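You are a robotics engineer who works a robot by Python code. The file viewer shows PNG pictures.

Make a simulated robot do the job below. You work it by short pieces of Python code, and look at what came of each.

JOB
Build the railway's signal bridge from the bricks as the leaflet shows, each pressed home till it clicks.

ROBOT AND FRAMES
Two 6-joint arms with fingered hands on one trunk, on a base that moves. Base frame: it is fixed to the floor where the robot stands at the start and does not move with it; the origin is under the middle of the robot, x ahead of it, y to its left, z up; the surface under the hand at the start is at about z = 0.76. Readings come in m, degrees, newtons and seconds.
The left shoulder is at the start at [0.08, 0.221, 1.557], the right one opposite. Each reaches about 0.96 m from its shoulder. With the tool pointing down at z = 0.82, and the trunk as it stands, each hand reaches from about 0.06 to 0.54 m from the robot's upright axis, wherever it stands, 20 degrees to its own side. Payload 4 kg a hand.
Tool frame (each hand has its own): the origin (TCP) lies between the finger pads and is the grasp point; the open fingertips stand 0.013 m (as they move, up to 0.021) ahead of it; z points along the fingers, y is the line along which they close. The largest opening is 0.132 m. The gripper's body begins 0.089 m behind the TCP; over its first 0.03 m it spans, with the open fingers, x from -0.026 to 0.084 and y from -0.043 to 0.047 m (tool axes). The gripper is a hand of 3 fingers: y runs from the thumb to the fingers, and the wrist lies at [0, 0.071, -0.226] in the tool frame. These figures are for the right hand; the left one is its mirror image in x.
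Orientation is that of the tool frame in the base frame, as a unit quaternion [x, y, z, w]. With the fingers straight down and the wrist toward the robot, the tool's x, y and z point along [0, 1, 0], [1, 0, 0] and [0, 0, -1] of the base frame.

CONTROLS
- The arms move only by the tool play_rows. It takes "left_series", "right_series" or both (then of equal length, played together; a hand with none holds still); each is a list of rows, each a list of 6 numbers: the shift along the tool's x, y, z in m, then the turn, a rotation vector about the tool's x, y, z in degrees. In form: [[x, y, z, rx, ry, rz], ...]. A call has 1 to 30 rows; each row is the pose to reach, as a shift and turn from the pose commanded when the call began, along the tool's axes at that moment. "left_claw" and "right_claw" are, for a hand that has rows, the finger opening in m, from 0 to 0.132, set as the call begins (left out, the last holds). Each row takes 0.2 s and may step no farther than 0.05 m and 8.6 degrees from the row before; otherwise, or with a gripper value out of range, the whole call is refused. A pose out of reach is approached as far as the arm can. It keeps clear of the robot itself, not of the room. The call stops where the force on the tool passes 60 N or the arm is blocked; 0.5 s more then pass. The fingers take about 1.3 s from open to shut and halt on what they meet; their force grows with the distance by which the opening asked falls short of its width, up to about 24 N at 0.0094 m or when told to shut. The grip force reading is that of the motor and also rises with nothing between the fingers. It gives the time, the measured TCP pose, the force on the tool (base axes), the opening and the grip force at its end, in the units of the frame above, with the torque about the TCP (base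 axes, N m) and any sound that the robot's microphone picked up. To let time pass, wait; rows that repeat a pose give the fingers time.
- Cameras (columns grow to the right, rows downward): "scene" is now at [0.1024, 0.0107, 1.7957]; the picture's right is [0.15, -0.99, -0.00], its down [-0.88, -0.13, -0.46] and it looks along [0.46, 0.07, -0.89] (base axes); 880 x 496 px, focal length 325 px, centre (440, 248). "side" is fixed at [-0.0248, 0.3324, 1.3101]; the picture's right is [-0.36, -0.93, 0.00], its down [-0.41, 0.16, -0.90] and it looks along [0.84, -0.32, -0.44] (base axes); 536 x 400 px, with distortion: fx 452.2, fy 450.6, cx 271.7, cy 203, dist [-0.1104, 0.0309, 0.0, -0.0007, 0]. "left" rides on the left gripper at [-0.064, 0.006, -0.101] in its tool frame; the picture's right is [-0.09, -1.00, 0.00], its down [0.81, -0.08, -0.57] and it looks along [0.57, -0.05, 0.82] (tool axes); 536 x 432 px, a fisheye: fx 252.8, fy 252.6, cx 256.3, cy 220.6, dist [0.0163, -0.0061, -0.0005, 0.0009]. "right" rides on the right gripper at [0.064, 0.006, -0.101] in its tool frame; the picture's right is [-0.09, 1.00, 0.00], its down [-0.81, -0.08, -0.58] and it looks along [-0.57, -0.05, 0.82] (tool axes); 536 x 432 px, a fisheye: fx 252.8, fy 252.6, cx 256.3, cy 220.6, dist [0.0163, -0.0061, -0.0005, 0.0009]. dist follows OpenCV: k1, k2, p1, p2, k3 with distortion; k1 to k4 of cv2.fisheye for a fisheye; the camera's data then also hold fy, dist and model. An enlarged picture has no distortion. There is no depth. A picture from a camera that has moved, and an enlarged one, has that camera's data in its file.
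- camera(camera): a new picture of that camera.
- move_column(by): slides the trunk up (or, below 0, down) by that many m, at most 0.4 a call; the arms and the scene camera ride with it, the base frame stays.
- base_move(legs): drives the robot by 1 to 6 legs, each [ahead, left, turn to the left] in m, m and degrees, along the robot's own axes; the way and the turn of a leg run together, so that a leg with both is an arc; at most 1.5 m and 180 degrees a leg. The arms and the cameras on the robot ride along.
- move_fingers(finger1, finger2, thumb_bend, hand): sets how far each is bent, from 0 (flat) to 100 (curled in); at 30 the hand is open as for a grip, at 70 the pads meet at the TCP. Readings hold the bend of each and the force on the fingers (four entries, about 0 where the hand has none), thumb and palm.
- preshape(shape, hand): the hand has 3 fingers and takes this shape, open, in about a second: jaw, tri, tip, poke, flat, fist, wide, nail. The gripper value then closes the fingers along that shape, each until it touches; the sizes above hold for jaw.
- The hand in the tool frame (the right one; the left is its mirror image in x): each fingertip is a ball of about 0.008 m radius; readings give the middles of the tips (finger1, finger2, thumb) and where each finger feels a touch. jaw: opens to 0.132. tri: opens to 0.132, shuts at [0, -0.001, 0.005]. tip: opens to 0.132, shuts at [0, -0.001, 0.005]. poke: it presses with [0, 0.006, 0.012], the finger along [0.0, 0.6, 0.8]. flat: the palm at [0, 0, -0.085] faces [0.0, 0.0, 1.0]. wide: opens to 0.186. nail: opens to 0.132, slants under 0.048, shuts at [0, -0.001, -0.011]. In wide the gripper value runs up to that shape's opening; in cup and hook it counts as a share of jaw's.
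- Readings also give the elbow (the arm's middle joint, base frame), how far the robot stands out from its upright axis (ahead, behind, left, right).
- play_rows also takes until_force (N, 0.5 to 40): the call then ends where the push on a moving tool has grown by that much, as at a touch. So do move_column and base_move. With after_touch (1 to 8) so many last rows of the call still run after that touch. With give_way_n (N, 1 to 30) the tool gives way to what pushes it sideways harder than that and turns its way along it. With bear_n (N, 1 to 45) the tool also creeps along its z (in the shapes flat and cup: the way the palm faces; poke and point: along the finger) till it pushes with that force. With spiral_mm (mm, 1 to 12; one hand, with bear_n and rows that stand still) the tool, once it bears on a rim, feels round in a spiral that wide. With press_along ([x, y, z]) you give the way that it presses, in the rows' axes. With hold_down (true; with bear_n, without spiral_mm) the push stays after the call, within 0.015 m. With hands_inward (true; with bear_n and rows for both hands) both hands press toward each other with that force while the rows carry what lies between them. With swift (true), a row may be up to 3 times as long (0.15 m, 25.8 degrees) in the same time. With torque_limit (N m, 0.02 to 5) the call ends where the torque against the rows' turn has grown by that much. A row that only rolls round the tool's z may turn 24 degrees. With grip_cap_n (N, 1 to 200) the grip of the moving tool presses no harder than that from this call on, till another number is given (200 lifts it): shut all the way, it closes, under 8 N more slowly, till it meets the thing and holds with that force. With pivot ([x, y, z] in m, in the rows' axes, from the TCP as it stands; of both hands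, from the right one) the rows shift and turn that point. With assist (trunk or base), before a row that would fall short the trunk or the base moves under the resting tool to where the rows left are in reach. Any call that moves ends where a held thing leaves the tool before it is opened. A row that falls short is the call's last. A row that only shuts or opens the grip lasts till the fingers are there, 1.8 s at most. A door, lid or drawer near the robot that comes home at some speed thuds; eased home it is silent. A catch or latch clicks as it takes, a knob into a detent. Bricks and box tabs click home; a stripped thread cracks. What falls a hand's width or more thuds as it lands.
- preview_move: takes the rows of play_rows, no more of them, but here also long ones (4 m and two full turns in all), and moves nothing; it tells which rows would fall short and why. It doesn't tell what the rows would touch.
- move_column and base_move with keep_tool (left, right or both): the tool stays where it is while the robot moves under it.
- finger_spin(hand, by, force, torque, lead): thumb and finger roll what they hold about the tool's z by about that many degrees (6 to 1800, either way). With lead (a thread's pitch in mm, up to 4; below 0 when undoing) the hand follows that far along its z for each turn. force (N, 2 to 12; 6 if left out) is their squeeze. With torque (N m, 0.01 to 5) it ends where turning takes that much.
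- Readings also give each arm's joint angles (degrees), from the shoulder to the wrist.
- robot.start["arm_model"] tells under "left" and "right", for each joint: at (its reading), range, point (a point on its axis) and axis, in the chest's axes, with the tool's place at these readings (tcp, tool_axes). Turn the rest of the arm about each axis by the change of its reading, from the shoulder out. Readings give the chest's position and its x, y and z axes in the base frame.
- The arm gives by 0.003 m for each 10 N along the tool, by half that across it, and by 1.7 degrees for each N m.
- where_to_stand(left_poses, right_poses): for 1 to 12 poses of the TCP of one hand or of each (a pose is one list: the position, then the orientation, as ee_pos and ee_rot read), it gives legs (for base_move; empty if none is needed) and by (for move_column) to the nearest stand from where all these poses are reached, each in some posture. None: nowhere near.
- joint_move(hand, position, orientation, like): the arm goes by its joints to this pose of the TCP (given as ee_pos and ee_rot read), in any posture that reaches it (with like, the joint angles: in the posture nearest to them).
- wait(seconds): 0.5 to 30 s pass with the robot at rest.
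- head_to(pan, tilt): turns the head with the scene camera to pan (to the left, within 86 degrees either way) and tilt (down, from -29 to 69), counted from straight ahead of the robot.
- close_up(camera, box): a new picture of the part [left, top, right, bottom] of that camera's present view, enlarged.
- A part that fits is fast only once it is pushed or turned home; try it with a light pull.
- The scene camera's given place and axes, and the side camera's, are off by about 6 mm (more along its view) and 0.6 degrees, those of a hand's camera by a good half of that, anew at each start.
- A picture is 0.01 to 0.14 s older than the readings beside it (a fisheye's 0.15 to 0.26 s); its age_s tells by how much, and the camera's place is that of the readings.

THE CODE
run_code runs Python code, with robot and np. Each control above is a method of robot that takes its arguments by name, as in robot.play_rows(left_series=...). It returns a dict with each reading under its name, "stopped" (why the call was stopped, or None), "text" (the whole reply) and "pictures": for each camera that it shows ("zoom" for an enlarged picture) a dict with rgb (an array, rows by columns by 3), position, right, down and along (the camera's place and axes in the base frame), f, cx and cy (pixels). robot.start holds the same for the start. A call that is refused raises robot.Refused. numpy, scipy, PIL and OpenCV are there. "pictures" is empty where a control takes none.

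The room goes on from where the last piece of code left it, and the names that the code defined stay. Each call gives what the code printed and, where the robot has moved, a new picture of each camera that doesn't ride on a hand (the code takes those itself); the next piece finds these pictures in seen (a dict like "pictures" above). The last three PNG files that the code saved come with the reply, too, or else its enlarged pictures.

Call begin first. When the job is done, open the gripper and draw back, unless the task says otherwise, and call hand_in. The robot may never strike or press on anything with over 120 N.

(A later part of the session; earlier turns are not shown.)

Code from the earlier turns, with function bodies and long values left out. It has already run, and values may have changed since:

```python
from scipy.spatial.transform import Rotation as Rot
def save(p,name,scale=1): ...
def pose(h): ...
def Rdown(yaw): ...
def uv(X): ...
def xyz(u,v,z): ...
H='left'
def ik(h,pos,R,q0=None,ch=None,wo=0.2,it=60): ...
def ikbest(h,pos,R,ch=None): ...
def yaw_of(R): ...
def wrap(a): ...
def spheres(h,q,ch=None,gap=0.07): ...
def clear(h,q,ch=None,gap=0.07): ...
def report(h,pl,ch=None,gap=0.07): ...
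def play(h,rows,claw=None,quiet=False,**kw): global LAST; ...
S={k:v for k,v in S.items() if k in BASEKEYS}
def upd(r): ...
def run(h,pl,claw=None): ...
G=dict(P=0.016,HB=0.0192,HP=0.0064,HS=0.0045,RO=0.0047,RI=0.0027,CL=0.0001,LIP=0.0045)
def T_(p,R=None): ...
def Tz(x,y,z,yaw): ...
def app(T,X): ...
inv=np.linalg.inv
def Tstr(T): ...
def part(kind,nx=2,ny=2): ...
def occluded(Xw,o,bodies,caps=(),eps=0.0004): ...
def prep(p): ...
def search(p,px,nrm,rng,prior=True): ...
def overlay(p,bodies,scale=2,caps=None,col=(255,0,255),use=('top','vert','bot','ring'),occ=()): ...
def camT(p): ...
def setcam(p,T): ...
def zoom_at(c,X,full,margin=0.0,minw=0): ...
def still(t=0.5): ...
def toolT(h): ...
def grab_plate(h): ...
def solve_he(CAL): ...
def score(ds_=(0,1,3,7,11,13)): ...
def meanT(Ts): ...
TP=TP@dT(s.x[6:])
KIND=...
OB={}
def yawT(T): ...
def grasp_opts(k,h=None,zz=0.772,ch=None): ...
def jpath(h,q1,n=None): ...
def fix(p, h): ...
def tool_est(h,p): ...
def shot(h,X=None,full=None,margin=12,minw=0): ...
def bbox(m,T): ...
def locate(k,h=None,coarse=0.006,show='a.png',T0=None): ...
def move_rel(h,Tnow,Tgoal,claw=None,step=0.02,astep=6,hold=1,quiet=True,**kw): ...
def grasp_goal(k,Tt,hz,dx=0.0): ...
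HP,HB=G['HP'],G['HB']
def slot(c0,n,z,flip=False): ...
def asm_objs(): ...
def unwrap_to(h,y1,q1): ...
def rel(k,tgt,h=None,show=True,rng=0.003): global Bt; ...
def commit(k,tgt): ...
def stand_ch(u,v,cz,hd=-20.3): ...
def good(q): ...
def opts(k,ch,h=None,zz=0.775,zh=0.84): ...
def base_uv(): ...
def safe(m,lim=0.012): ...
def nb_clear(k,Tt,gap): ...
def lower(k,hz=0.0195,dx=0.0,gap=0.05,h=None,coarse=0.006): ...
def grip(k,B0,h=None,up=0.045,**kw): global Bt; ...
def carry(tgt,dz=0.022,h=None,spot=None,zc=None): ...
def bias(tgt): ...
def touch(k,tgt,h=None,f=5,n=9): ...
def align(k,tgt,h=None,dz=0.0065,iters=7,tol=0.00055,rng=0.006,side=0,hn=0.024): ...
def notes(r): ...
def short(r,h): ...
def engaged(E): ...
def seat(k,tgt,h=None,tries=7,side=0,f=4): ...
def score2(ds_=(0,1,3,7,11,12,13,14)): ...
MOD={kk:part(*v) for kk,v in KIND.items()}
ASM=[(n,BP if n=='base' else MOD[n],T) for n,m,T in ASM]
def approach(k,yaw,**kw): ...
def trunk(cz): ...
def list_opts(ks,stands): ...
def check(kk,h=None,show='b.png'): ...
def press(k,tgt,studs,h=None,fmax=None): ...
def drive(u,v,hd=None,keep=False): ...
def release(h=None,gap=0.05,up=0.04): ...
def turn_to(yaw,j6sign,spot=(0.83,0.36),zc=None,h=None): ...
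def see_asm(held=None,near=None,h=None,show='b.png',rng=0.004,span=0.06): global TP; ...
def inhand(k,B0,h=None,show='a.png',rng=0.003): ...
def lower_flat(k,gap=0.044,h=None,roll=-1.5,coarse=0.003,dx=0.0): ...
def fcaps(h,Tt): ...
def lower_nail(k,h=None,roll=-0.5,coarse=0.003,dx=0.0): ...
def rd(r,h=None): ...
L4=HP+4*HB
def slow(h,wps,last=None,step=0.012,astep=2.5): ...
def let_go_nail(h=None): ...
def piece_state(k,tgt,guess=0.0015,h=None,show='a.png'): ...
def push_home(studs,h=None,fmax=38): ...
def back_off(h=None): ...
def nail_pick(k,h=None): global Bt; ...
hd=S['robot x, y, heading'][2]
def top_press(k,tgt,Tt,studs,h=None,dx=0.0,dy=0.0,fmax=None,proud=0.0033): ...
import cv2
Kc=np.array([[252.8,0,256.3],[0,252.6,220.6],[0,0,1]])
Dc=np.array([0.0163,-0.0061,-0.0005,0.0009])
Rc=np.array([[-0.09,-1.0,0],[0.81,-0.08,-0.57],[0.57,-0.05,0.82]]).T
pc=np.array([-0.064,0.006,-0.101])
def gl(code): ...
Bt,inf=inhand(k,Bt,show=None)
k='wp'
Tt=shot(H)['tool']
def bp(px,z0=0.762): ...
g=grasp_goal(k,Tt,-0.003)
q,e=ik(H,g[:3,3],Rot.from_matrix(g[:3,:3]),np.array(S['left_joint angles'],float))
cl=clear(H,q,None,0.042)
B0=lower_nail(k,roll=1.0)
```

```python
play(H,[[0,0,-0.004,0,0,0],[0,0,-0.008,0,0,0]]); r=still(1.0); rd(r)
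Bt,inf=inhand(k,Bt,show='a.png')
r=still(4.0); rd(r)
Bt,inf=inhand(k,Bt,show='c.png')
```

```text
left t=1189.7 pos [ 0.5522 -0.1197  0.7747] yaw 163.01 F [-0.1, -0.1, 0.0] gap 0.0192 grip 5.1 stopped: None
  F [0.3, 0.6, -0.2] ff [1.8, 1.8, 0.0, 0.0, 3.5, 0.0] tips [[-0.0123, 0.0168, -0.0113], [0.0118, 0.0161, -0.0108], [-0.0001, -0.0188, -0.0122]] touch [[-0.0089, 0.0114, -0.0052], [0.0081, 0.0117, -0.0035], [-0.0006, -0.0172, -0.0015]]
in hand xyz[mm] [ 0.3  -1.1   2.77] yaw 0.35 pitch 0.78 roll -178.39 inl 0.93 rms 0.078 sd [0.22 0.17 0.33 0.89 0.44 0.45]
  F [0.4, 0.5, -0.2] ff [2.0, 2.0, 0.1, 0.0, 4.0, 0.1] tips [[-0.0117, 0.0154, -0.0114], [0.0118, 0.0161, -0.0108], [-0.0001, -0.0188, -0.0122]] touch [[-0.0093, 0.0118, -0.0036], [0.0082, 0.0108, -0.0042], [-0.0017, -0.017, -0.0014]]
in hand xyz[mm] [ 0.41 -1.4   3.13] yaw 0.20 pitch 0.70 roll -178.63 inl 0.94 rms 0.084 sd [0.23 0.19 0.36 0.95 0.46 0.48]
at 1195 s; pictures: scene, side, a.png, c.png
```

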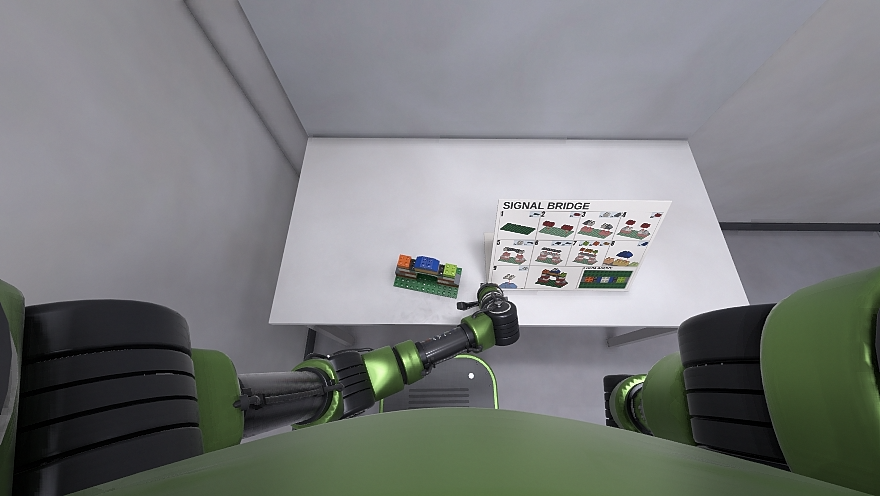

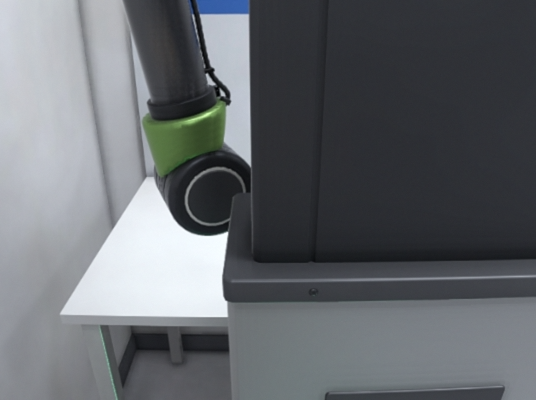

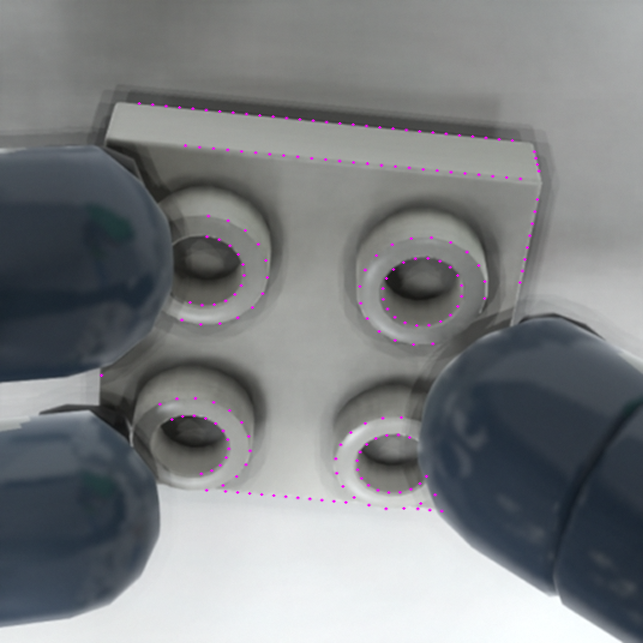

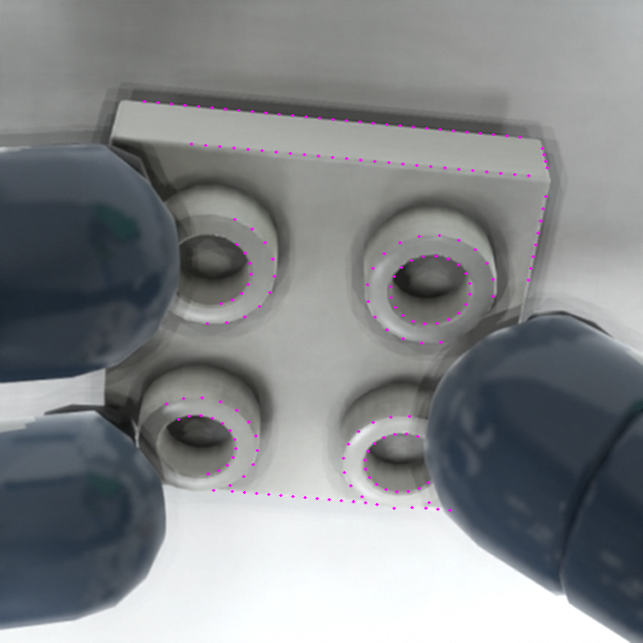

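```python
r=still(10.0); rd(r)
Bt,inf=inhand(k,Bt,show=None)
pl,m=slow(H,[(xyz(0.565,0.10,0.78),0),(xyz(0.56,0.09,0.775),0),(xyz(0.568,0.105,0.785),0)])
assert m['struct'][0]>0.02 and m['leaf'][0]>0.015
run(H,pl); r=still(3.0); rd(r)
Bt,inf=inhand(k,Bt,show='c.png')
```

```text
F [0.1, 0.0, -0.1] ff [2.0, 2.0, 0.0, 0.0, 3.9, 0.0] tips [[-0.0117, 0.0154, -0.0114], [0.0118, 0.0161, -0.0108], [-0.0001, -0.0188, -0.0122]] touch [[-0.009, 0.0121, -0.004], [0.0085, 0.0104, -0.0033], [-0.0014, -0.0176, -0.0019]]
in hand xyz[mm] [ 0.42 -1.4   3.13] yaw 0.21 pitch 0.68 roll -178.73 inl 0.94 rms 0.081 sd [0.23 0.19 0.35 0.94 0.46 0.47]
plan n=6 tilt 0 dqmax 2 end err 0.0000 q [-64, 1, 0, 80, -39, -68, -103] {'leaf': (0.021, 'finger'), 'wall': (0.345, 'upper'), 'back': (0.566, 'finger'), 'struct': (0.028, 'wrist'), 'table': (-0.0, 'finger')}
left t=1206.5 pos [ 0.5687 -0.1052  0.7863] yaw 162.92 F [-0.2, 0.3, 0.6] gap 0.0191 grip 4.6 stopped: None
  F [0.6, 0.2, 0.0] ff [2.0, 1.9, 0.0, 0.1, 3.8, 0.0] tips [[-0.0117, 0.0154, -0.0114], [0.0118, 0.0161, -0.0108], [-0.0001, -0.0188, -0.0122]] touch [[-0.0091, 0.0115, -0.0041], [0.0079, 0.011, -0.0035], [-0.0009, -0.0172, -0.0014]]
in hand xyz[mm] [ 0.41 -1.34  3.14] yaw 0.19 pitch 0.70 roll -178.91 inl 0.99 rms 0.074 sd [0.23 0.18 0.34 0.89 0.41 0.45]
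at 1209 s; pictures: scene, side, c.png
```

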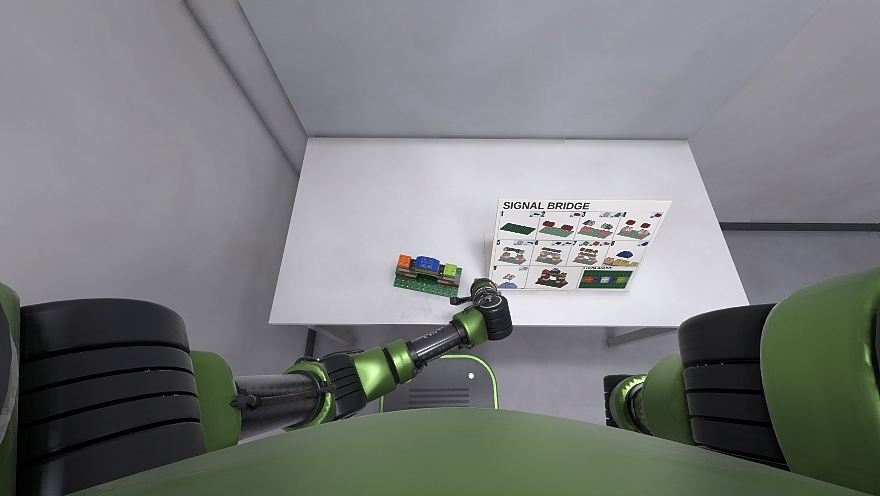

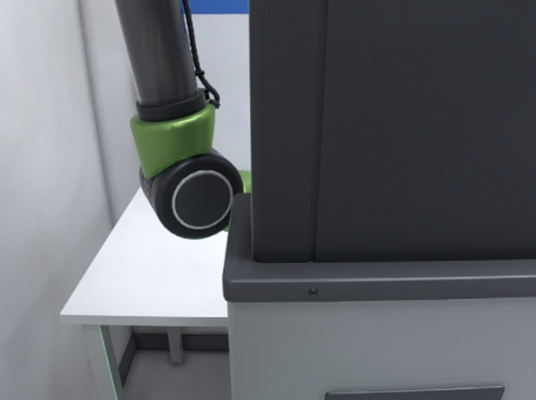

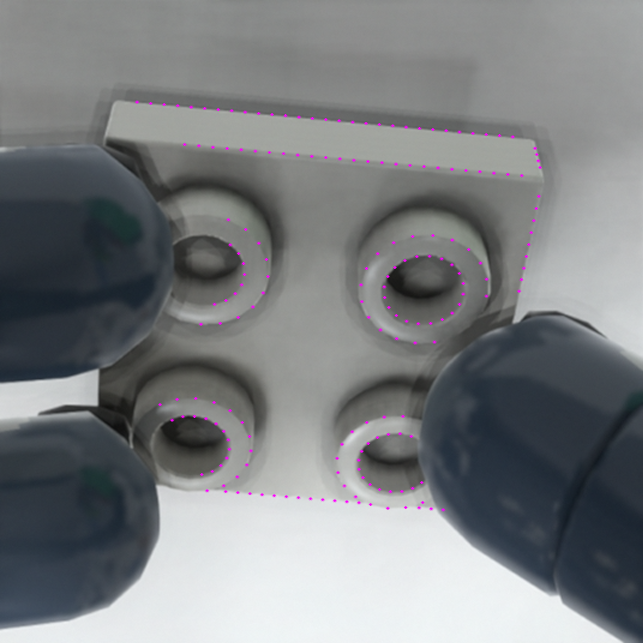

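```python
tgt=slot(5,2,L4+HP+2*HB)
goal=TP@tgt@T_([0,0,0.018])@inv(Bt); G_=goal[:3,3]
dy=wrap(yaw_of(Rot.from_matrix(goal[:3,:3]))-yaw_of(pose(H)[1])); print(dy,G_)
pl,m=slow(H,[(xyz(0.565,0.105,0.87),0),(xyz(0.585,0.15,0.922),0),(np.r_[G_[:2],0.922],dy),(G_,0)])
assert m['leaf'][0]>0.015 and pl[-1][3]<1e-3
m2=report(H,pl[:-12],gap=0.04); assert m2['struct'][0]>0.015
run(H,pl); r=still(); rd(r)
Tt,E,q=rel(k,tgt,rng=0.006)
```

```text
-14.272832754091695 [ 0.7071 -0.0001  0.9103]
plan n=25 tilt 0 dqmax 4 end err 0.0000 q [-33, -10, 0, 112, -15, -65, -157] {'leaf': (0.033, 'finger'), 'wall': (0.329, 'upper'), 'back': (0.475, 'finger'), 'struct': (0.012, 'finger'), 'table': (0.023, 'finger')}
plan n=13 tilt 1 dqmax 3 end err 0.0000 q [-58, -5, 0, 109, -34, -83, -122] {'leaf': (0.04, 'finger'), 'wall': (0.345, 'upper'), 'back': (0.549, 'finger'), 'struct': (0.018, 'finger'), 'table': (0.023, 'finger')}
left t=1211.6 pos [ 0.5646 -0.1016  0.8692] yaw 162.85 F [0.4, -0.1, -0.3] gap 0.005 grip 0.0 stopped: stopped in row 9 (left hand): the held thing left the tool; the commanded pose is now the measured one
Traceback (most recent call last):
  File "code158", line 8, in <module>
    run(H,pl); r=still(); rd(r)
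    ~~~^^^^^^
  File "code17", line 95, in run
    raise RuntimeError('path not followed '+str(pose(h)[0])+str(pp))
RuntimeError: path not followed [ 0.5646 -0.1016  0.8692][ 0.7071 -0.0001  0.9103]
at 1212 s; pictures: scene, side
```

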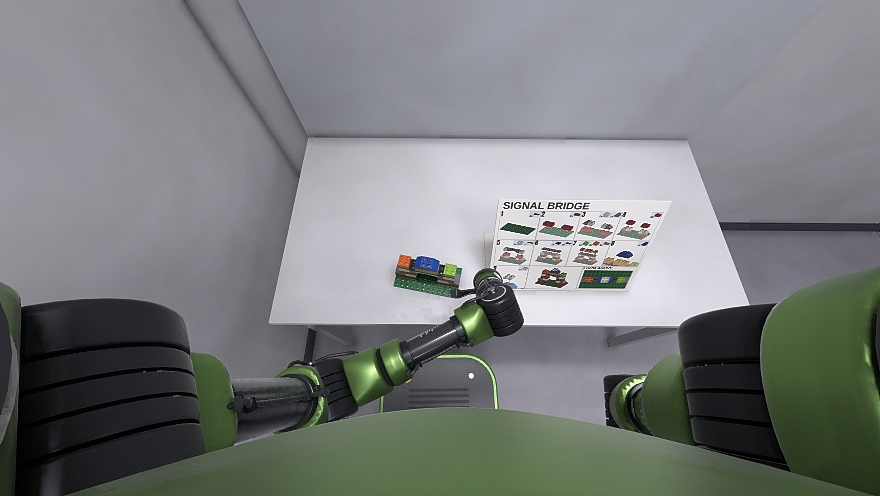

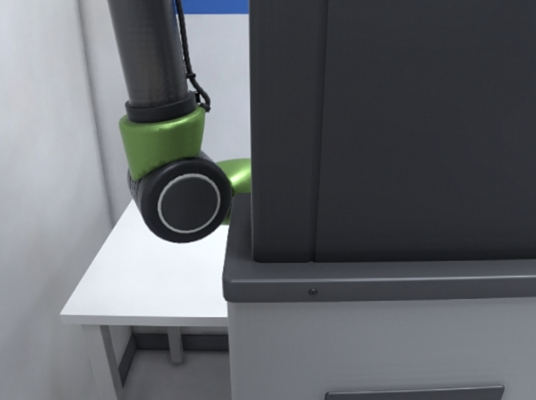

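```python
print(LAST['text'][:1500])
r=still(1.0); print([l for l in r['text'].split('\n') if 'hear' in l or 'sound' in l])
save(shot(H)['rgb'],'a.png')
r=robot.close_up(camera='scene',box=[380,230,600,400]); save(r['pictures']['zoom']['rgb'],'b.png')
```

```text
time_s: 1211.6
left_ee_pos: [0.5646, -0.1016, 0.8692]
left_ee_rot: [-0.594, 0.805, -0.006, 0.001]
left_ft_force: [0.4, -0.1, -0.3]
left_wrist_torque: [-0.01, -0.01, 0.0]
left_finger_gap: 0.005
left_gripper_force: 0.0
left_shape: nail
left_bend: [73.0, 74.0, 56.0]
left_finger forces: [0.0, 0.0, 0.1, 0.1, 0.0, 0.1]
left_fingertips: [[-0.0124, 0.0112, -0.0111], [0.0119, 0.0094, -0.0112], [-0.0007, -0.0113, -0.0119]]
left_joint angles: [-65.2, -2.2, 0.0, 97.4, -37.7, -79.3, -110.6]
left_elbow: [0.4603, 0.2668, 1.0991]
right_ee_pos: [0.1444, -0.6053, 1.0702]
right_ee_rot: [-0.594, 0.765, -0.104, -0.225]
right_ft_force: [0.0, 0.2, -0.1]
right_wrist_torque: [0.01, 0.03, 0.01]
right_finger_gap: 0.1319
right_gripper_force: 0.0
right_shape: jaw
right_bend: [30.0, 30.0, 30.0]
right_finger forces: [0.0, 0.0, 0.0, 0.1, 0.0, 0.0]
right_fingertips: [[0.0119, 0.0739, 0.0056], [-0.0124, 0.0742, 0.0046], [-0.0001, -0.075, 0.0049]]
right_joint angles: [98.2, 9.9, 0.0, 114.9, 40.1, -103.0, 83.8]
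right_elbow: [0.2658, -0.2167, 1.1139]
left joints allow a turn about the tool's z of: [50.0, -60.0]
trunk travel left (down, up): [-0.729, 0.111]
robot x, y, heading: [0.3114, 0.1065, -19.0]
stands out: [0.379, 0.29, 0.314, 0.754]
chest position: [0.3108, 0.1033, 1.4768]
chest axes: [[0.9436, -0.331, -0.0007], [0.331, 0.9436, 0.0016], [0.0001, -0.0017, 1.0]]
head pan, tilt: [0.0, 65.9]
stopped in row 9 (left hand): the held thing left the tool; the commanded pose is now the measured one
[]
at 1213 s; pictures: scene, side, a.png, b.png
```

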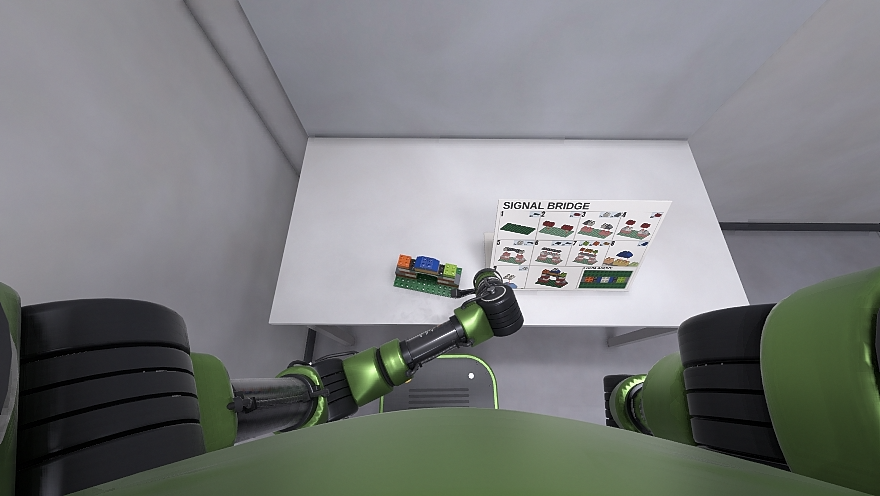

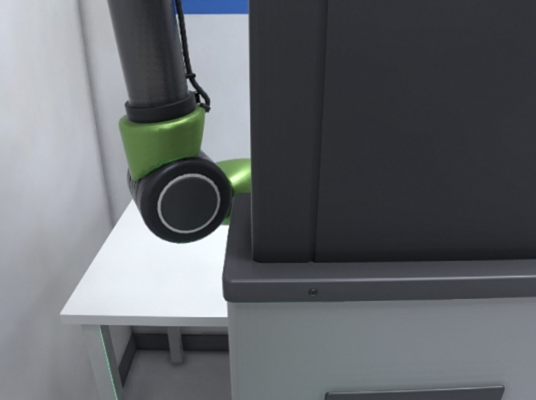

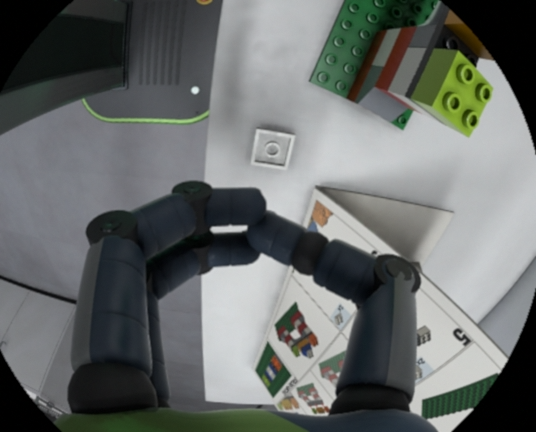

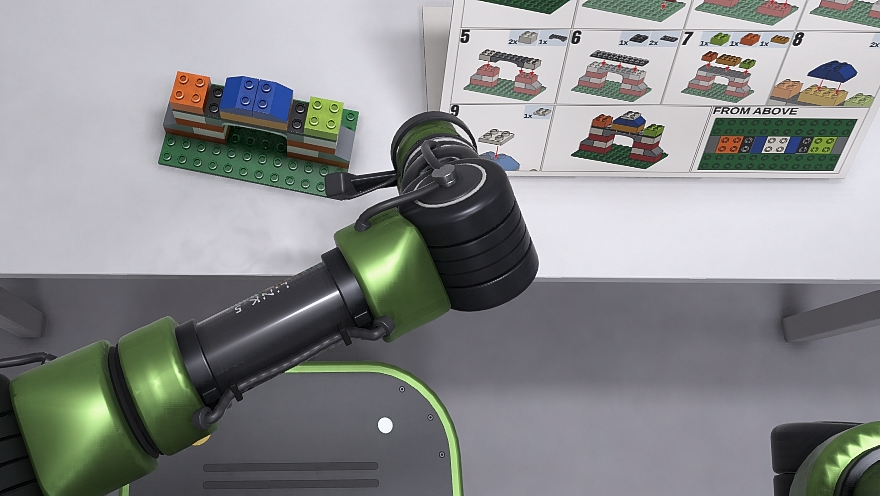

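```python
r=robot.close_up(camera='left',box=[233,112,313,186]); save(r['pictures']['zoom']['rgb'],'a.png')
print(G)
```

```text
{'P': 0.016, 'HB': 0.0192, 'HP': 0.0064, 'HS': 0.0043, 'RO': 0.0046, 'RI': 0.0029, 'CL': 0.0002, 'LIP': 0.0064}
at 1213 s; pictures: a.png
```

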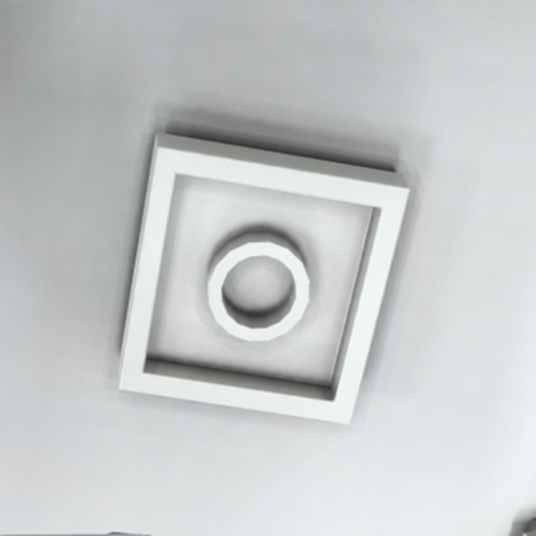

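```python
def under(ai=0.0127,ro=0.0066,ri=0.0048):
    m=part('plate',2,2); h_=m['h']; E_=list(m['E'])
    c_=[(-ai,-ai),(ai,-ai),(ai,ai),(-ai,ai)]
    for i in range(4): E_.append(((*c_[i],h_),(*c_[(i+1)%4],h_),'top'))
    for r_ in (ro,ri):
        for i in range(10):
            t0,t1=2*np.pi*i/10,2*np.pi*(i+1)/10; rr=r_/np.cos(np.pi/10)*0.995
            E_.append(((rr*np.cos(t0),rr*np.sin(t0),h_),(rr*np.cos(t1),rr*np.sin(t1),h_),'top'))
    m['E']=E_; m['studs']=np.zeros((0,3)); return m
MOD['wu']=under(); KIND['wu']=KIND['wp']
Tt=shot(H)['tool']; c_=bp((272.5,149),0.7722); print(uv(c_))
OB.pop('wp'); k='wu'
OB[k]=Tz(c_[0],c_[1],0.7658,-107-4)
T,z,inf=locate(k,coarse=0.004)
print(uv(T[:3,3]))
```

```text
[0.5789 0.106  0.7722]
locate wu xyz[mm] [ 579.33 -108.05  766.23] yaw -111.13 pitch 0.00 roll 0.00 inl 0.8 rms 0.124 | in tool xyz[mm] [  0.9  -13.15 102.07] yaw 4.04 pitch -0.23 roll 179.20
[0.5796 0.1067 0.7662]
at 1213 s; pictures: a.png
```

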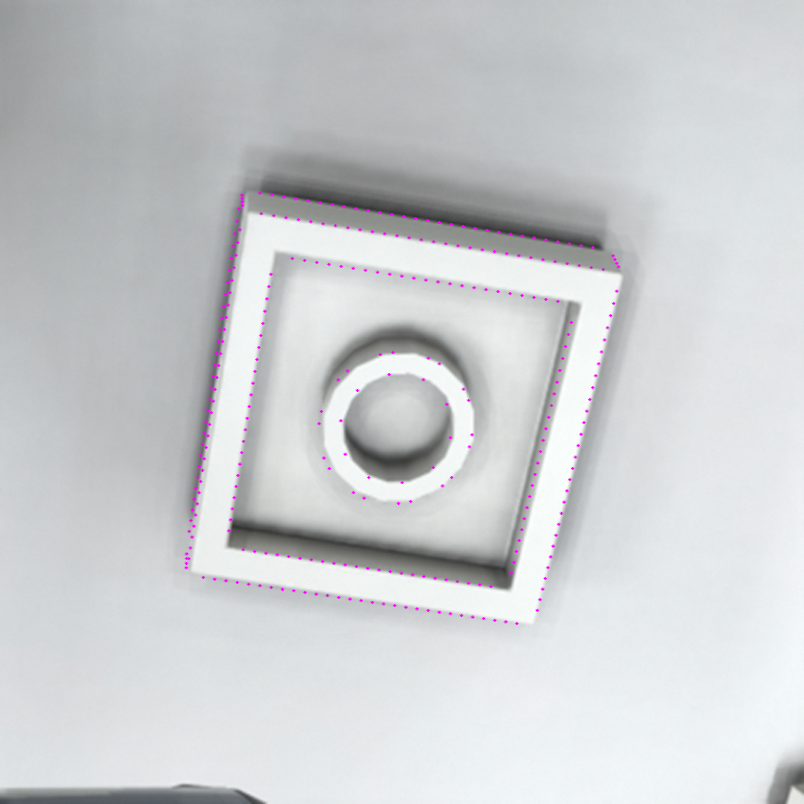

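```python
upd(robot.preshape(shape='jaw',hand=H)); play(H,[[0]*6]*4,claw=0.046); still()
Tt=shot(H)['tool']
g=grasp_goal(k,Tt,0.0088); q,e=ik(H,g[:3,3],Rot.from_matrix(g[:3,:3]),np.array(S['left_joint angles'],float)); cl=clear(H,q,None,0.046); print(np.round(q),e,cl)
# exact distance of the hand's spheres to the real bricks
def asm_clear(q,gap=0.046,ch=None):
    L=spheres(H,q,ch,gap); X=np.array([l[0] for l in L]); rr=np.array([l[1] for l in L]); best=(1,)
    for nm_,m_,Tl in ASM:
        Y=app(inv(TP@Tl),X); hs=np.array([m_['nx'],m_['ny']])*0.008
        d_=np.sqrt((np.maximum(0,np.abs(Y[:,:2])-hs)**2).sum(1)+np.maximum(0,Y[:,2]-m_['h']-0.0043)**2+np.maximum(0,-Y[:,2])**2)-rr
        if d_.min()<best[0]: best=(round(float(d_.min()),3),nm_,L[d_.argmin()][2])
    return best
print(asm_clear(q))
move_rel(H,Tt,grasp_goal(k,Tt,0.045),until_force=4); still()
T,z,inf=locate(k,coarse=0.003); save(shot(H)['rgb'],'b.png')
```

```text
left t=1216.1 pos [ 0.5647 -0.1015  0.8692] yaw 162.85 F [-0.3, -0.2, -0.3] gap 0.0456 grip 0.0 stopped: None
[ -62.    1.    0.   78.  -39.  -62. -107.] 3.409802776353494e-07 {'leaf': (0.021, 'finger'), 'wall': (0.345, 'upper'), 'back': (0.555, 'finger'), 'struct': (0.018, 'wrist'), 'table': (0.0, 'finger')}
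(0.03, 'lime', 'cam')
locate wu xyz[mm] [ 578.76 -107.03  766.1 ] yaw -111.33 pitch 0.00 roll 0.00 inl 0.91 rms 0.115 | in tool xyz[mm] [-0.03  0.3  46.16] yaw 0.21 pitch -0.25 roll -179.85
at 1220 s; pictures: scene, side, a.png, b.png
```

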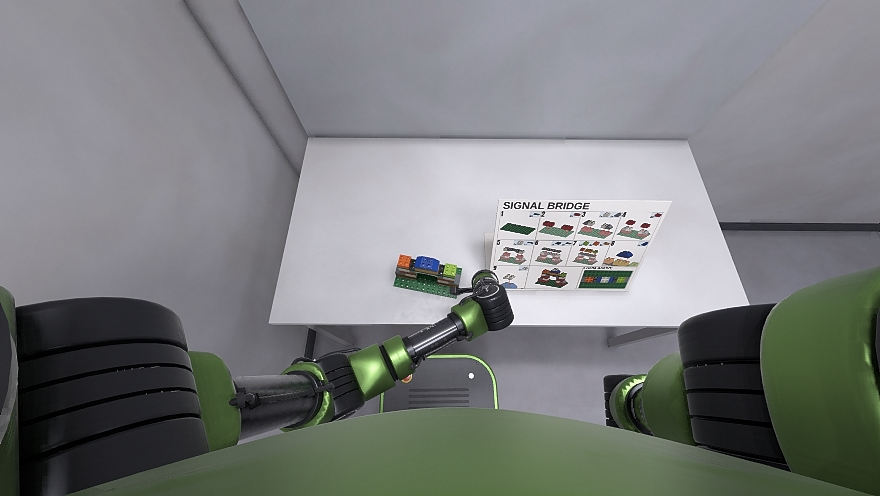

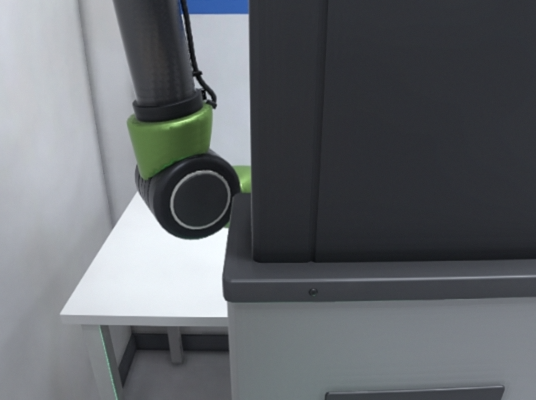

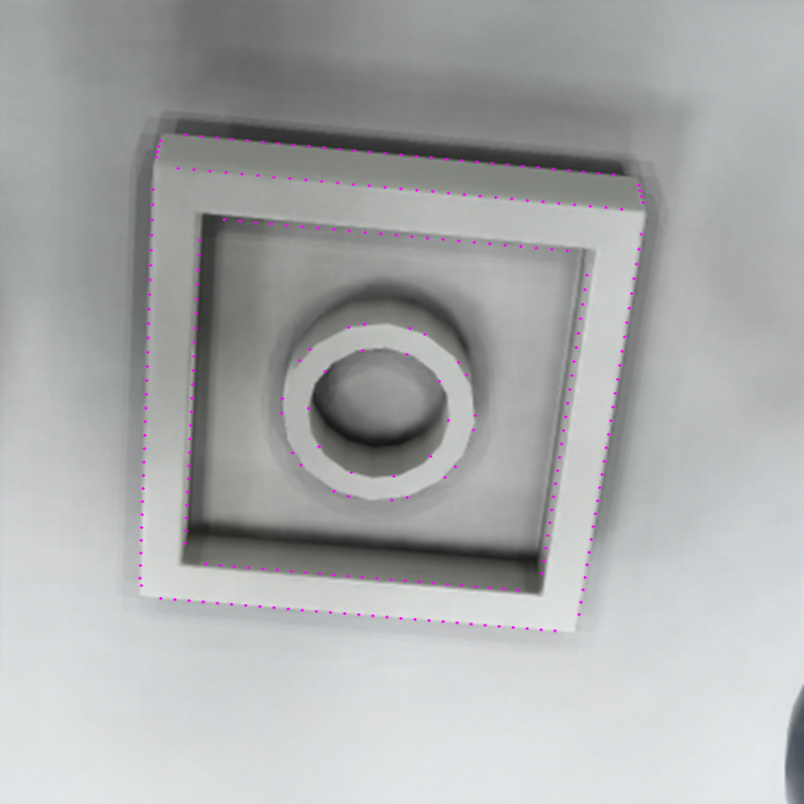

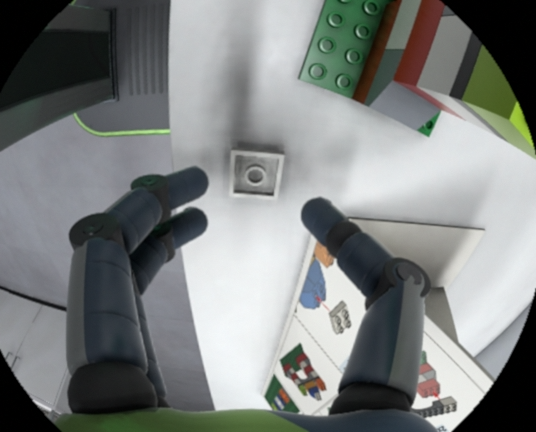

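```python
MOD['wu']=under(ai=0.0129,ro=0.0065,ri=0.0048)
B0=lower(k,hz=0.0092,gap=0.046,coarse=0.0019); rd(still())
r=play(H,[[0]*6]*5,claw=0.0,grip_cap_n=9); r=still(); rd(r)
Bt,inf=inhand(k,B0,show='a.png')
play(H,[[0,0,-0.004,0,0,0],[0,0,-0.008,0,0,0]]); r=still(); rd(r)
Bt,inf=inhand(k,Bt,show='c.png')
```

```text
locate wu xyz[mm] [ 578.78 -106.97  766.13] yaw -111.36 pitch 0.00 roll 0.00 inl 0.94 rms 0.079 | in tool xyz[mm] [-0.09  0.29 46.13] yaw 0.23 pitch -0.25 roll -179.85
neighbour (1, None)
locate wu xyz[mm] [ 578.8  -108.02  765.41] yaw -111.36 pitch 0.00 roll 0.00 inl 0.9 rms 0.07 | in tool xyz[mm] [-0.79 -0.1  27.47] yaw -0.27 pitch 0.41 roll 179.71
left t=1222.9 pos [ 0.5771 -0.1068  0.7743] yaw 158.81 F [1.2, -1.1, 1.5] gap 0.0459 grip 0.1 stopped: stopped in row 2 (force)
locate wu xyz[mm] [ 579.08 -107.6   766.22] yaw -111.41 pitch 0.00 roll 0.00 inl 0.92 rms 0.069 | in tool xyz[mm] [ 0.83 -1.64  8.71] yaw 0.28 pitch 0.02 roll -179.68
  F [1.1, 0.0, 1.2] ff [0.4, 0.6, 0.0, 0.0, 0.7, 0.0] tips [[-0.0123, 0.0303, 0.0057], [0.0114, 0.0302, 0.0047], [-0.0004, -0.0319, 0.0035]] touch [[-0.0119, 0.031, 0.0145], [0.0109, 0.0312, 0.0151], [-0.0006, -0.0347, 0.0138]]
left t=1225.2 pos [ 0.5775 -0.1065  0.7741] yaw 158.81 F [0.1, 0.4, 1.2] gap 0.0286 grip 9.1 stopped: None
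  F [0.2, 0.4, 0.6] ff [4.4, 4.2, 0.0, 0.0, 9.0, 0.1] tips [[-0.0118, 0.0205, 0.005], [0.0125, 0.0209, 0.0053], [-0.0001, -0.0234, 0.0047]] touch [[-0.0125, 0.0147, 0.0046], [0.0109, 0.0152, 0.0045], [0.0009, -0.0173, 0.0038]]
in hand xyz[mm] [1.03 0.09 8.42] yaw 0.32 pitch -0.00 roll -178.87 inl 0.98 rms 0.064 sd [0.2  0.08 0.28 0.67 0.36 0.32]
left t=1226.6 pos [ 0.5781 -0.1058  0.783 ] yaw 158.81 F [-0.1, -0.3, -0.8] gap 0.0283 grip 8.9 stopped: None
  F [0.3, 0.5, -0.5] ff [4.2, 4.2, 0.1, 0.0, 8.3, 0.0] tips [[-0.0118, 0.0205, 0.005], [0.0125, 0.0209, 0.0053], [-0.0001, -0.0234, 0.0047]] touch [[-0.012, 0.0152, 0.0049], [0.0119, 0.0156, 0.005], [0.0006, -0.0158, 0.0044]]
in hand xyz[mm] [ 1.29 -0.12  9.04] yaw 0.53 pitch 0.38 roll 179.90 inl 0.91 rms 0.081 sd [0.21 0.09 0.3  0.78 0.39 0.35]
at 1227 s; pictures: scene, side, b.png, a.png, c.png
```

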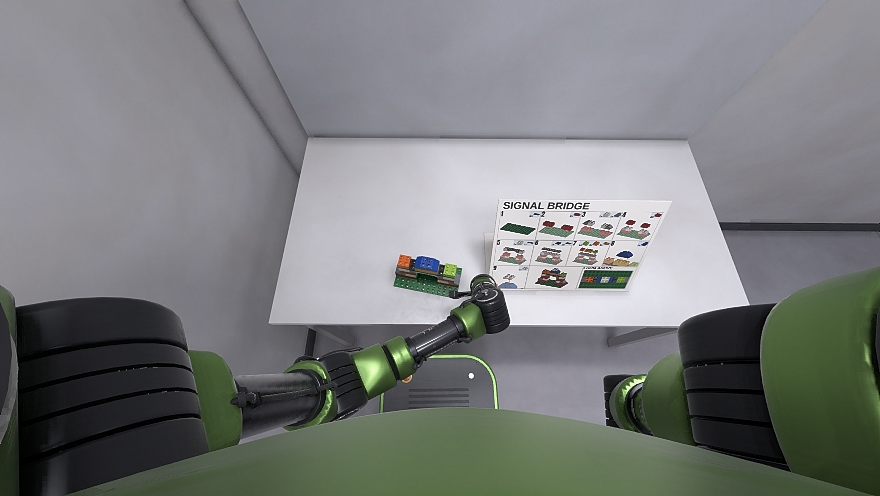

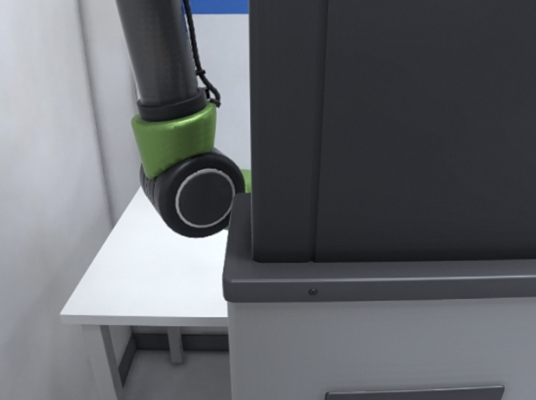

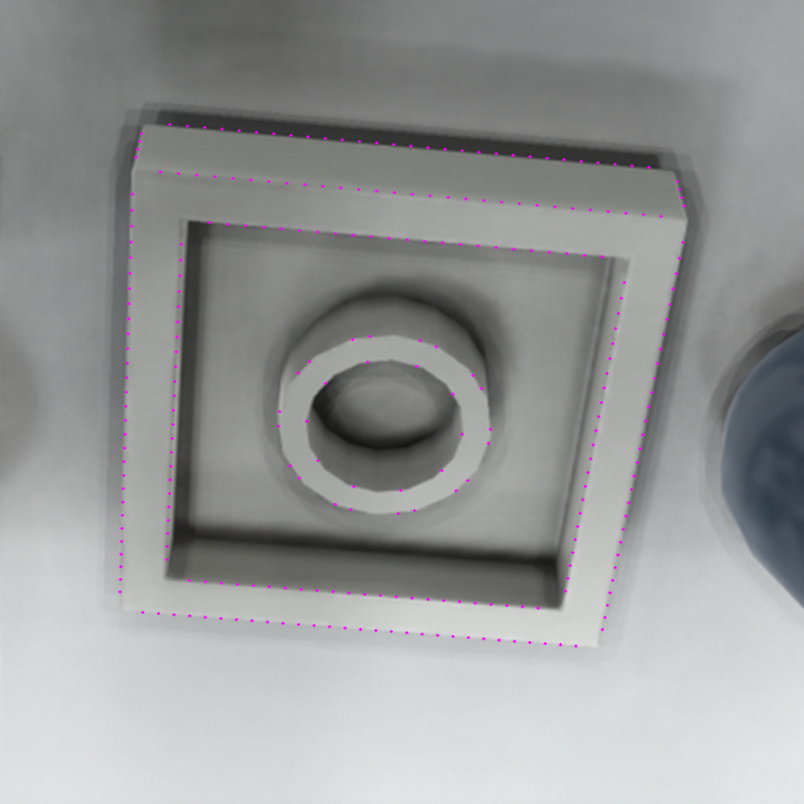

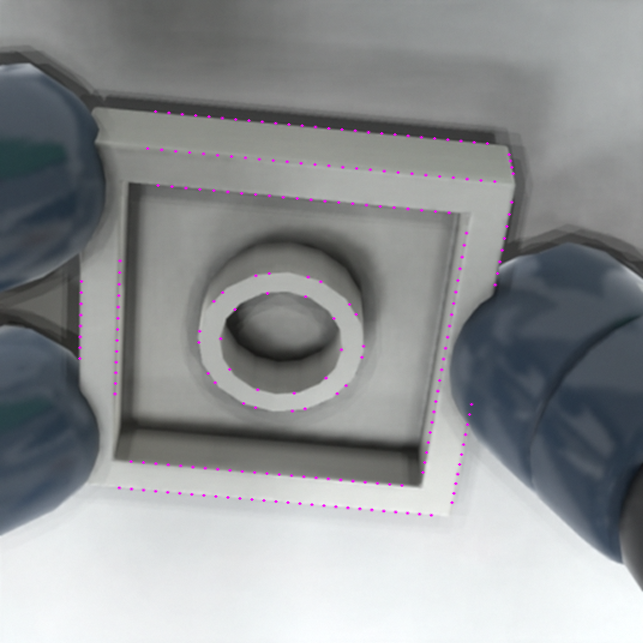

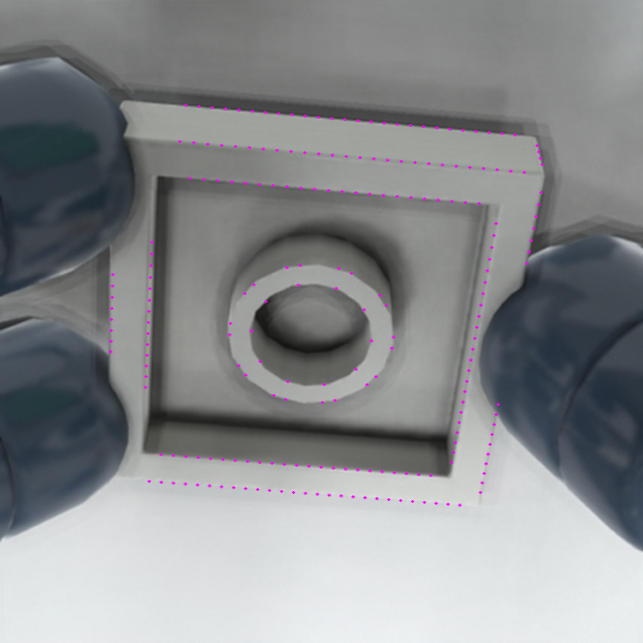

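```python
def jog(k,n=4,a=0.022):
    global Bt
    play(H,[[0,0,-a/2,0,0,0],[0,0,-a,0,0,0],[0,0,-a/2,0,0,0],[0,0,0,0,0,0]]*n+[[0]*6]); r=still(); rd(r)
    Bt,inf=inhand(k,Bt,show='c.png')
jog(k); jog(k,6)
```

```text
left t=1230.7 pos [ 0.5785 -0.1087  0.7835] yaw 158.81 F [-0.9, -1.0, 0.7] gap 0.0283 grip 9.1 stopped: None
  F [-1.1, 0.7, -1.1] ff [4.2, 4.2, 0.0, 0.0, 8.3, 0.0] tips [[-0.0118, 0.0205, 0.005], [0.0125, 0.0209, 0.0053], [-0.0001, -0.0234, 0.0047]] touch [[-0.0121, 0.015, 0.0048], [0.0115, 0.0152, 0.0044], [0.0009, -0.0157, 0.004]]
in hand xyz[mm] [ 1.46 -0.21  9.24] yaw 0.54 pitch 0.64 roll 179.73 inl 0.92 rms 0.082 sd [0.21 0.09 0.32 0.79 0.4  0.35]
left t=1236.4 pos [ 0.5775 -0.1074  0.7826] yaw 158.81 F [0.2, 1.0, 0.6] gap 0.0283 grip 9.4 stopped: None
  F [0.6, 1.2, 0.0] ff [3.9, 4.8, 0.0, 0.0, 8.7, 0.1] tips [[-0.0118, 0.0205, 0.005], [0.0125, 0.0209, 0.0053], [-0.0001, -0.0234, 0.0047]] touch [[-0.012, 0.0145, 0.0057], [0.0105, 0.014, 0.0049], [0.0001, -0.0161, 0.0045]]
in hand xyz[mm] [ 1.56 -0.37  9.26] yaw 0.10 pitch 1.23 roll 179.81 inl 0.91 rms 0.08 sd [0.21 0.09 0.31 0.81 0.4  0.35]
at 1237 s; pictures: scene, side, c.png
```

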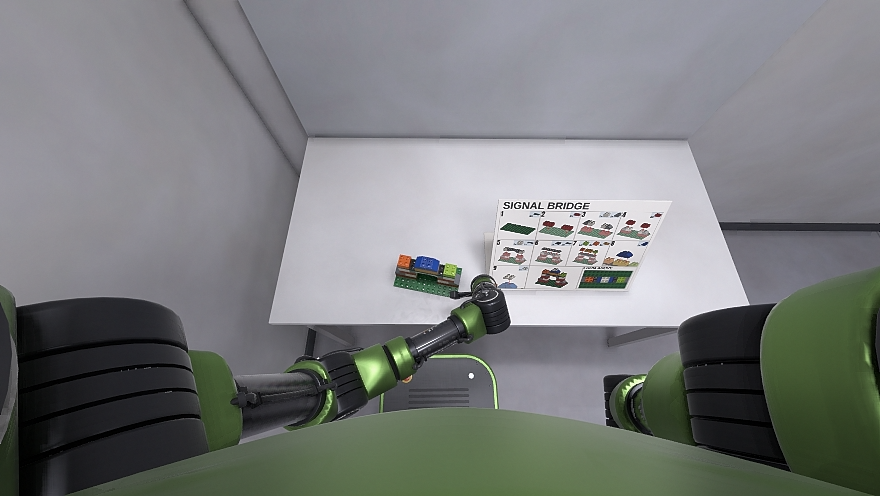

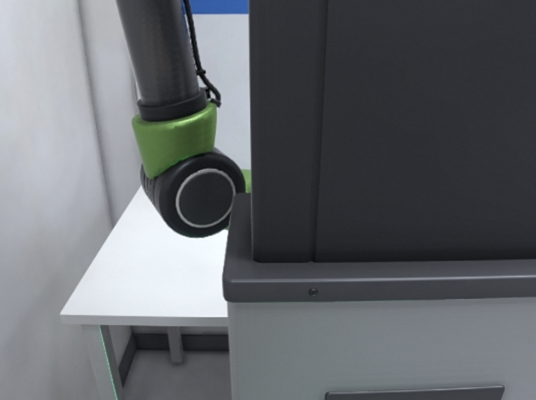

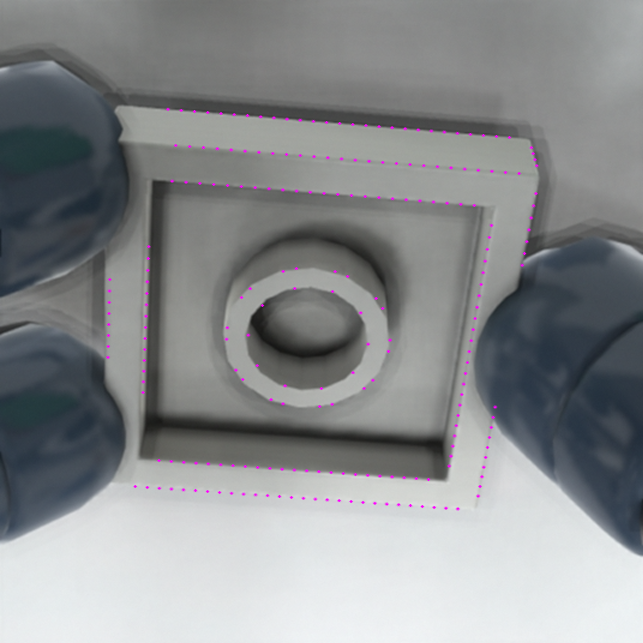

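```python
AT=np.array([0.012,0.044,0.0]); AT/=np.linalg.norm(AT)      # pinch axis thumb -> finger2 in the tool frame
PM=np.array([0.006,-0.001,0.0048])                           # its middle
def tiltT(c,yaw,th,AT_=None,PM_=None):
    """tool pose with the pinch middle at c, hand yaw, leaned th deg about the pinch axis (th>0: camera side up)"""
    a=AT if AT_ is None else AT_; pm=PM if PM_ is None else PM_
    R=Rdown(yaw)*Rot.from_rotvec(-a*np.radians(th)); return T_(np.array(c)-R.apply(pm),R)
Tx=tiltT([0,0,0],150,40); print('camera height at +40',app(Tx,np.array([[-0.064,0,-0.101]]))[0,2],'at -40',app(tiltT([0,0,0],150,-40),np.array([[-0.064,0,-0.101]]))[0,2])
def swing(c,yaw,ths,ch,q0):
    q=q0; Q=[]; em=0; m={}
    for th in ths:
        T=tiltT(np.array(c)+[0,0,0.012*np.clip((th+40)/60,0,1)],yaw,th); q,e=ik(H,T[:3,3],Rot.from_matrix(T[:3,:3]),q,ch); Q.append(q); em=max(em,e)
        for kk,v in clear(H,q,ch,0.04).items():
            if kk not in m or v[0]<m[kk][0]: m[kk]=v
    return np.array(Q),em,m
res=[]
for st in [(0.30,0.25,1.45),(0.30,0.35,1.45),(0.30,0.25,1.35),(0.30,0.35,1.35),(0.22,0.30,1.40),(0.38,0.30,1.42)]:
    ch=stand_ch(*st,hd)
    for sp in [(0.78,0.50),(0.86,0.45)]:
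        c_=xyz(sp[0],sp[1],0.7697)
        for yaw in range(-180,180,20):
            for q0 in ikbest(H,c_,Rdown(yaw),ch):
                Q1,e1,m1=swing(c_,yaw,[0,-10,-20,-30,-40],ch,q0); 
                if e1>3e-4: continue
                Q2,e2,m2=swing(c_,yaw,[0,10,20,30,40,50,60],ch,q0)
                if e2>3e-4: continue
                Q=np.r_[Q1[::-1],Q2]
                res.append((st,sp,yaw,np.abs(np.diff(Q,axis=0)).max(),Q,{a:min(m1[a][0],m2[a][0]) for a in m1}))
for st,sp,yaw,dq,Q,m in res:
    if dq<22 and Q[:,1].min()>-24 and m['wall']>0.04 and m['struct']>0.04 and np.abs(Q[:,5]).max()<110 and np.abs(Q[:,6]).max()<160 and Q[:,3].min()>20:
        print(st,sp,yaw,'dq %.0f'%dq,np.round(Q[0]).astype(int).tolist(),np.round(Q[-1]).astype(int).tolist(),m)
```

```text
camera height at +40 0.1246263068299057 at -40 0.03746869733407013
(0.3, 0.25, 1.35) (0.78, 0.5) -160 dq 18 [14, -21, 0, 108, 8, -26, -145] [-16, 31, 0, 43, -52, -100, -144] {'leaf': 0.226, 'wall': 0.243, 'back': 0.232, 'struct': 0.045, 'table': -0.017}
(0.3, 0.35, 1.35) (0.78, 0.5) 80 dq 16 [5, 27, 0, 51, 56, -106, 112] [-25, -22, 0, 106, -6, -27, 107] {'leaf': 0.318, 'wall': 0.155, 'back': 0.23, 'struct': 0.052, 'table': -0.017}
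at 1237 s; pictures: none, as the robot has not moved
```

```python
def swing2(c,yaw,ths,ch,q0):
    q=q0; Q=[]; em=0; m={}
    for th in ths:
        T=tiltT(np.array(c)+[0,0,0.012*np.clip((th+40)/60,0,1)],yaw,th); q,e=ik(H,T[:3,3],Rot.from_matrix(T[:3,:3]),q,ch); Q.append(q); em=max(em,e)
        L=spheres(H,q,ch,0.04)
        for X_,r_,nm_ in L:
            if nm_!='finger': m[nm_]=min(m.get(nm_,1),round(X_[2]-r_-0.761,3))
        cl=clear(H,q,ch,0.04)
        for kk in('struct','wall','leaf'): m[kk]=min(m.get(kk,1),cl[kk][0])
    return np.array(Q),em,m
res=[]
for st in [(0.30,0.25,1.35),(0.30,0.25,1.40),(0.30,0.32,1.37),(0.30,0.18,1.37),(0.25,0.25,1.33),(0.35,0.25,1.40),(0.30,0.25,1.30)]:
    ch=stand_ch(*st,hd)
    for sp in [(0.78,0.52),(0.84,0.52),(0.72,0.54)]:
        c_=xyz(sp[0],sp[1],0.7697)
        for yaw in (-190,-180,-170,-160,-150,-140):
            for q0 in ikbest(H,c_,Rdown(yaw),ch):
                Q1,e1,m1=swing2(c_,yaw,[0,-10,-20,-30,-38],ch,q0); 
                if e1>3e-4: continue
                Q2,e2,m2=swing2(c_,yaw,[0,10,20,30,40,50,56],ch,q0)
                if e2>3e-4: continue
                Q=np.r_[Q1[::-1],Q2]
                res.append((st,sp,yaw,np.abs(np.diff(Q,axis=0)).max(),Q,{a:float(min(m1[a],m2[a])) for a in m1}))
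for st,sp,yaw,dq,Q,m in res:
    if dq<20 and Q[:,1].min()>-21 and m['wall']>0.04 and m['struct']>0.06 and np.abs(Q[:,5]).max()<106 and np.abs(Q[:,6]).max()<160 and Q[:,3].min()>30:
        print(st,sp,yaw,'dq %.0f'%dq,np.round(Q[0]).astype(int).tolist(),np.round(Q[-1]).astype(int).tolist(),m)
```

```text
(0.3, 0.25, 1.4) (0.78, 0.52) -160 dq 18 [17, -18, 0, 98, 17, -21, -156] [-13, 33, 0, 33, -51, -91, -136] {'upper': 0.188, 'fore': 0.11, 'wrist': 0.041, 'cam': 0.022, 'struct': 0.074, 'wall': 0.224, 'leaf': 0.244}
(0.3, 0.32, 1.37) (0.78, 0.52) -160 dq 16 [1, -21, 0, 105, -19, -26, -115] [-20, 33, 0, 37, -48, -99, -136] {'upper': 0.158, 'fore': 0.11, 'wrist': 0.041, 'cam': 0.022, 'struct': 0.075, 'wall': 0.224, 'leaf': 0.251}
(0.3, 0.18, 1.37) (0.78, 0.52) -150 dq 15 [26, -17, 0, 102, 10, -26, -149] [-3, 32, 0, 39, -51, -94, -141] {'upper': 0.158, 'fore': 0.11, 'wrist': 0.041, 'cam': 0.022, 'struct': 0.065, 'wall': 0.241, 'leaf': 0.251}
at 1237 s; pictures: none, as the robot has not moved
```

```python
aw=Rdown(-160).apply(AT); ya=np.degrees(np.arctan2(aw[1],aw[0])); print('axis yaw',ya)
y0=yaw_of(pose(H)[1]); dy=wrap(ya-y0); print(dy)
pl,m=slow(H,[(xyz(0.575,0.105,0.875),0),(xyz(0.60,0.15,0.935),0),(xyz(0.68,0.28,0.935),dy*0.7),(xyz(0.73,0.42,0.90),dy*0.3),(xyz(0.76,0.47,0.80),0)],step=0.016)
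print(min(asm_clear(x[2],0.03) for x in pl),max(x[3] for x in pl),np.round(np.array([x[2] for x in pl])[:,6].min()))
```

```text
axis yaw -144.74488129694222
56.44481583223319
plan n=45 tilt 0 dqmax 3 end err 0.0000 q [-5, 4, 0, 79, -37, -65, -110] {'leaf': (0.026, 'finger'), 'wall': (0.32, 'cam'), 'back': (0.375, 'wrist'), 'struct': (0.003, 'finger'), 'table': (0.023, 'finger')}
(0.02, 'bsa', 'finger') 7.401224949977547e-07 -129.0
at 1237 s; pictures: none, as the robot has not moved
```

```python
run(H,pl); r=still(); rd(r)
Bt,inf=inhand(k,Bt,show='c.png')
```

```text
left t=1247.2 pos [0.8791 0.1689 0.7983] yaw -144.77 F [0.2, -0.9, 0.7] gap 0.0283 grip 9.3 stopped: None
  F [-0.3, 0.7, -0.1] ff [3.8, 4.7, 0.0, 0.0, 8.4, 0.0] tips [[-0.0118, 0.0205, 0.005], [0.0125, 0.0209, 0.0053], [-0.0001, -0.0234, 0.0047]] touch [[-0.0116, 0.0146, 0.0043], [0.011, 0.0156, 0.005], [0.0004, -0.0168, 0.0043]]
in hand xyz[mm] [ 1.67 -0.52  9.33] yaw -0.21 pitch 1.08 roll -179.83 inl 0.94 rms 0.072 sd [0.21 0.08 0.31 0.68 0.36 0.33]
at 1248 s; pictures: scene, side, c.png
```

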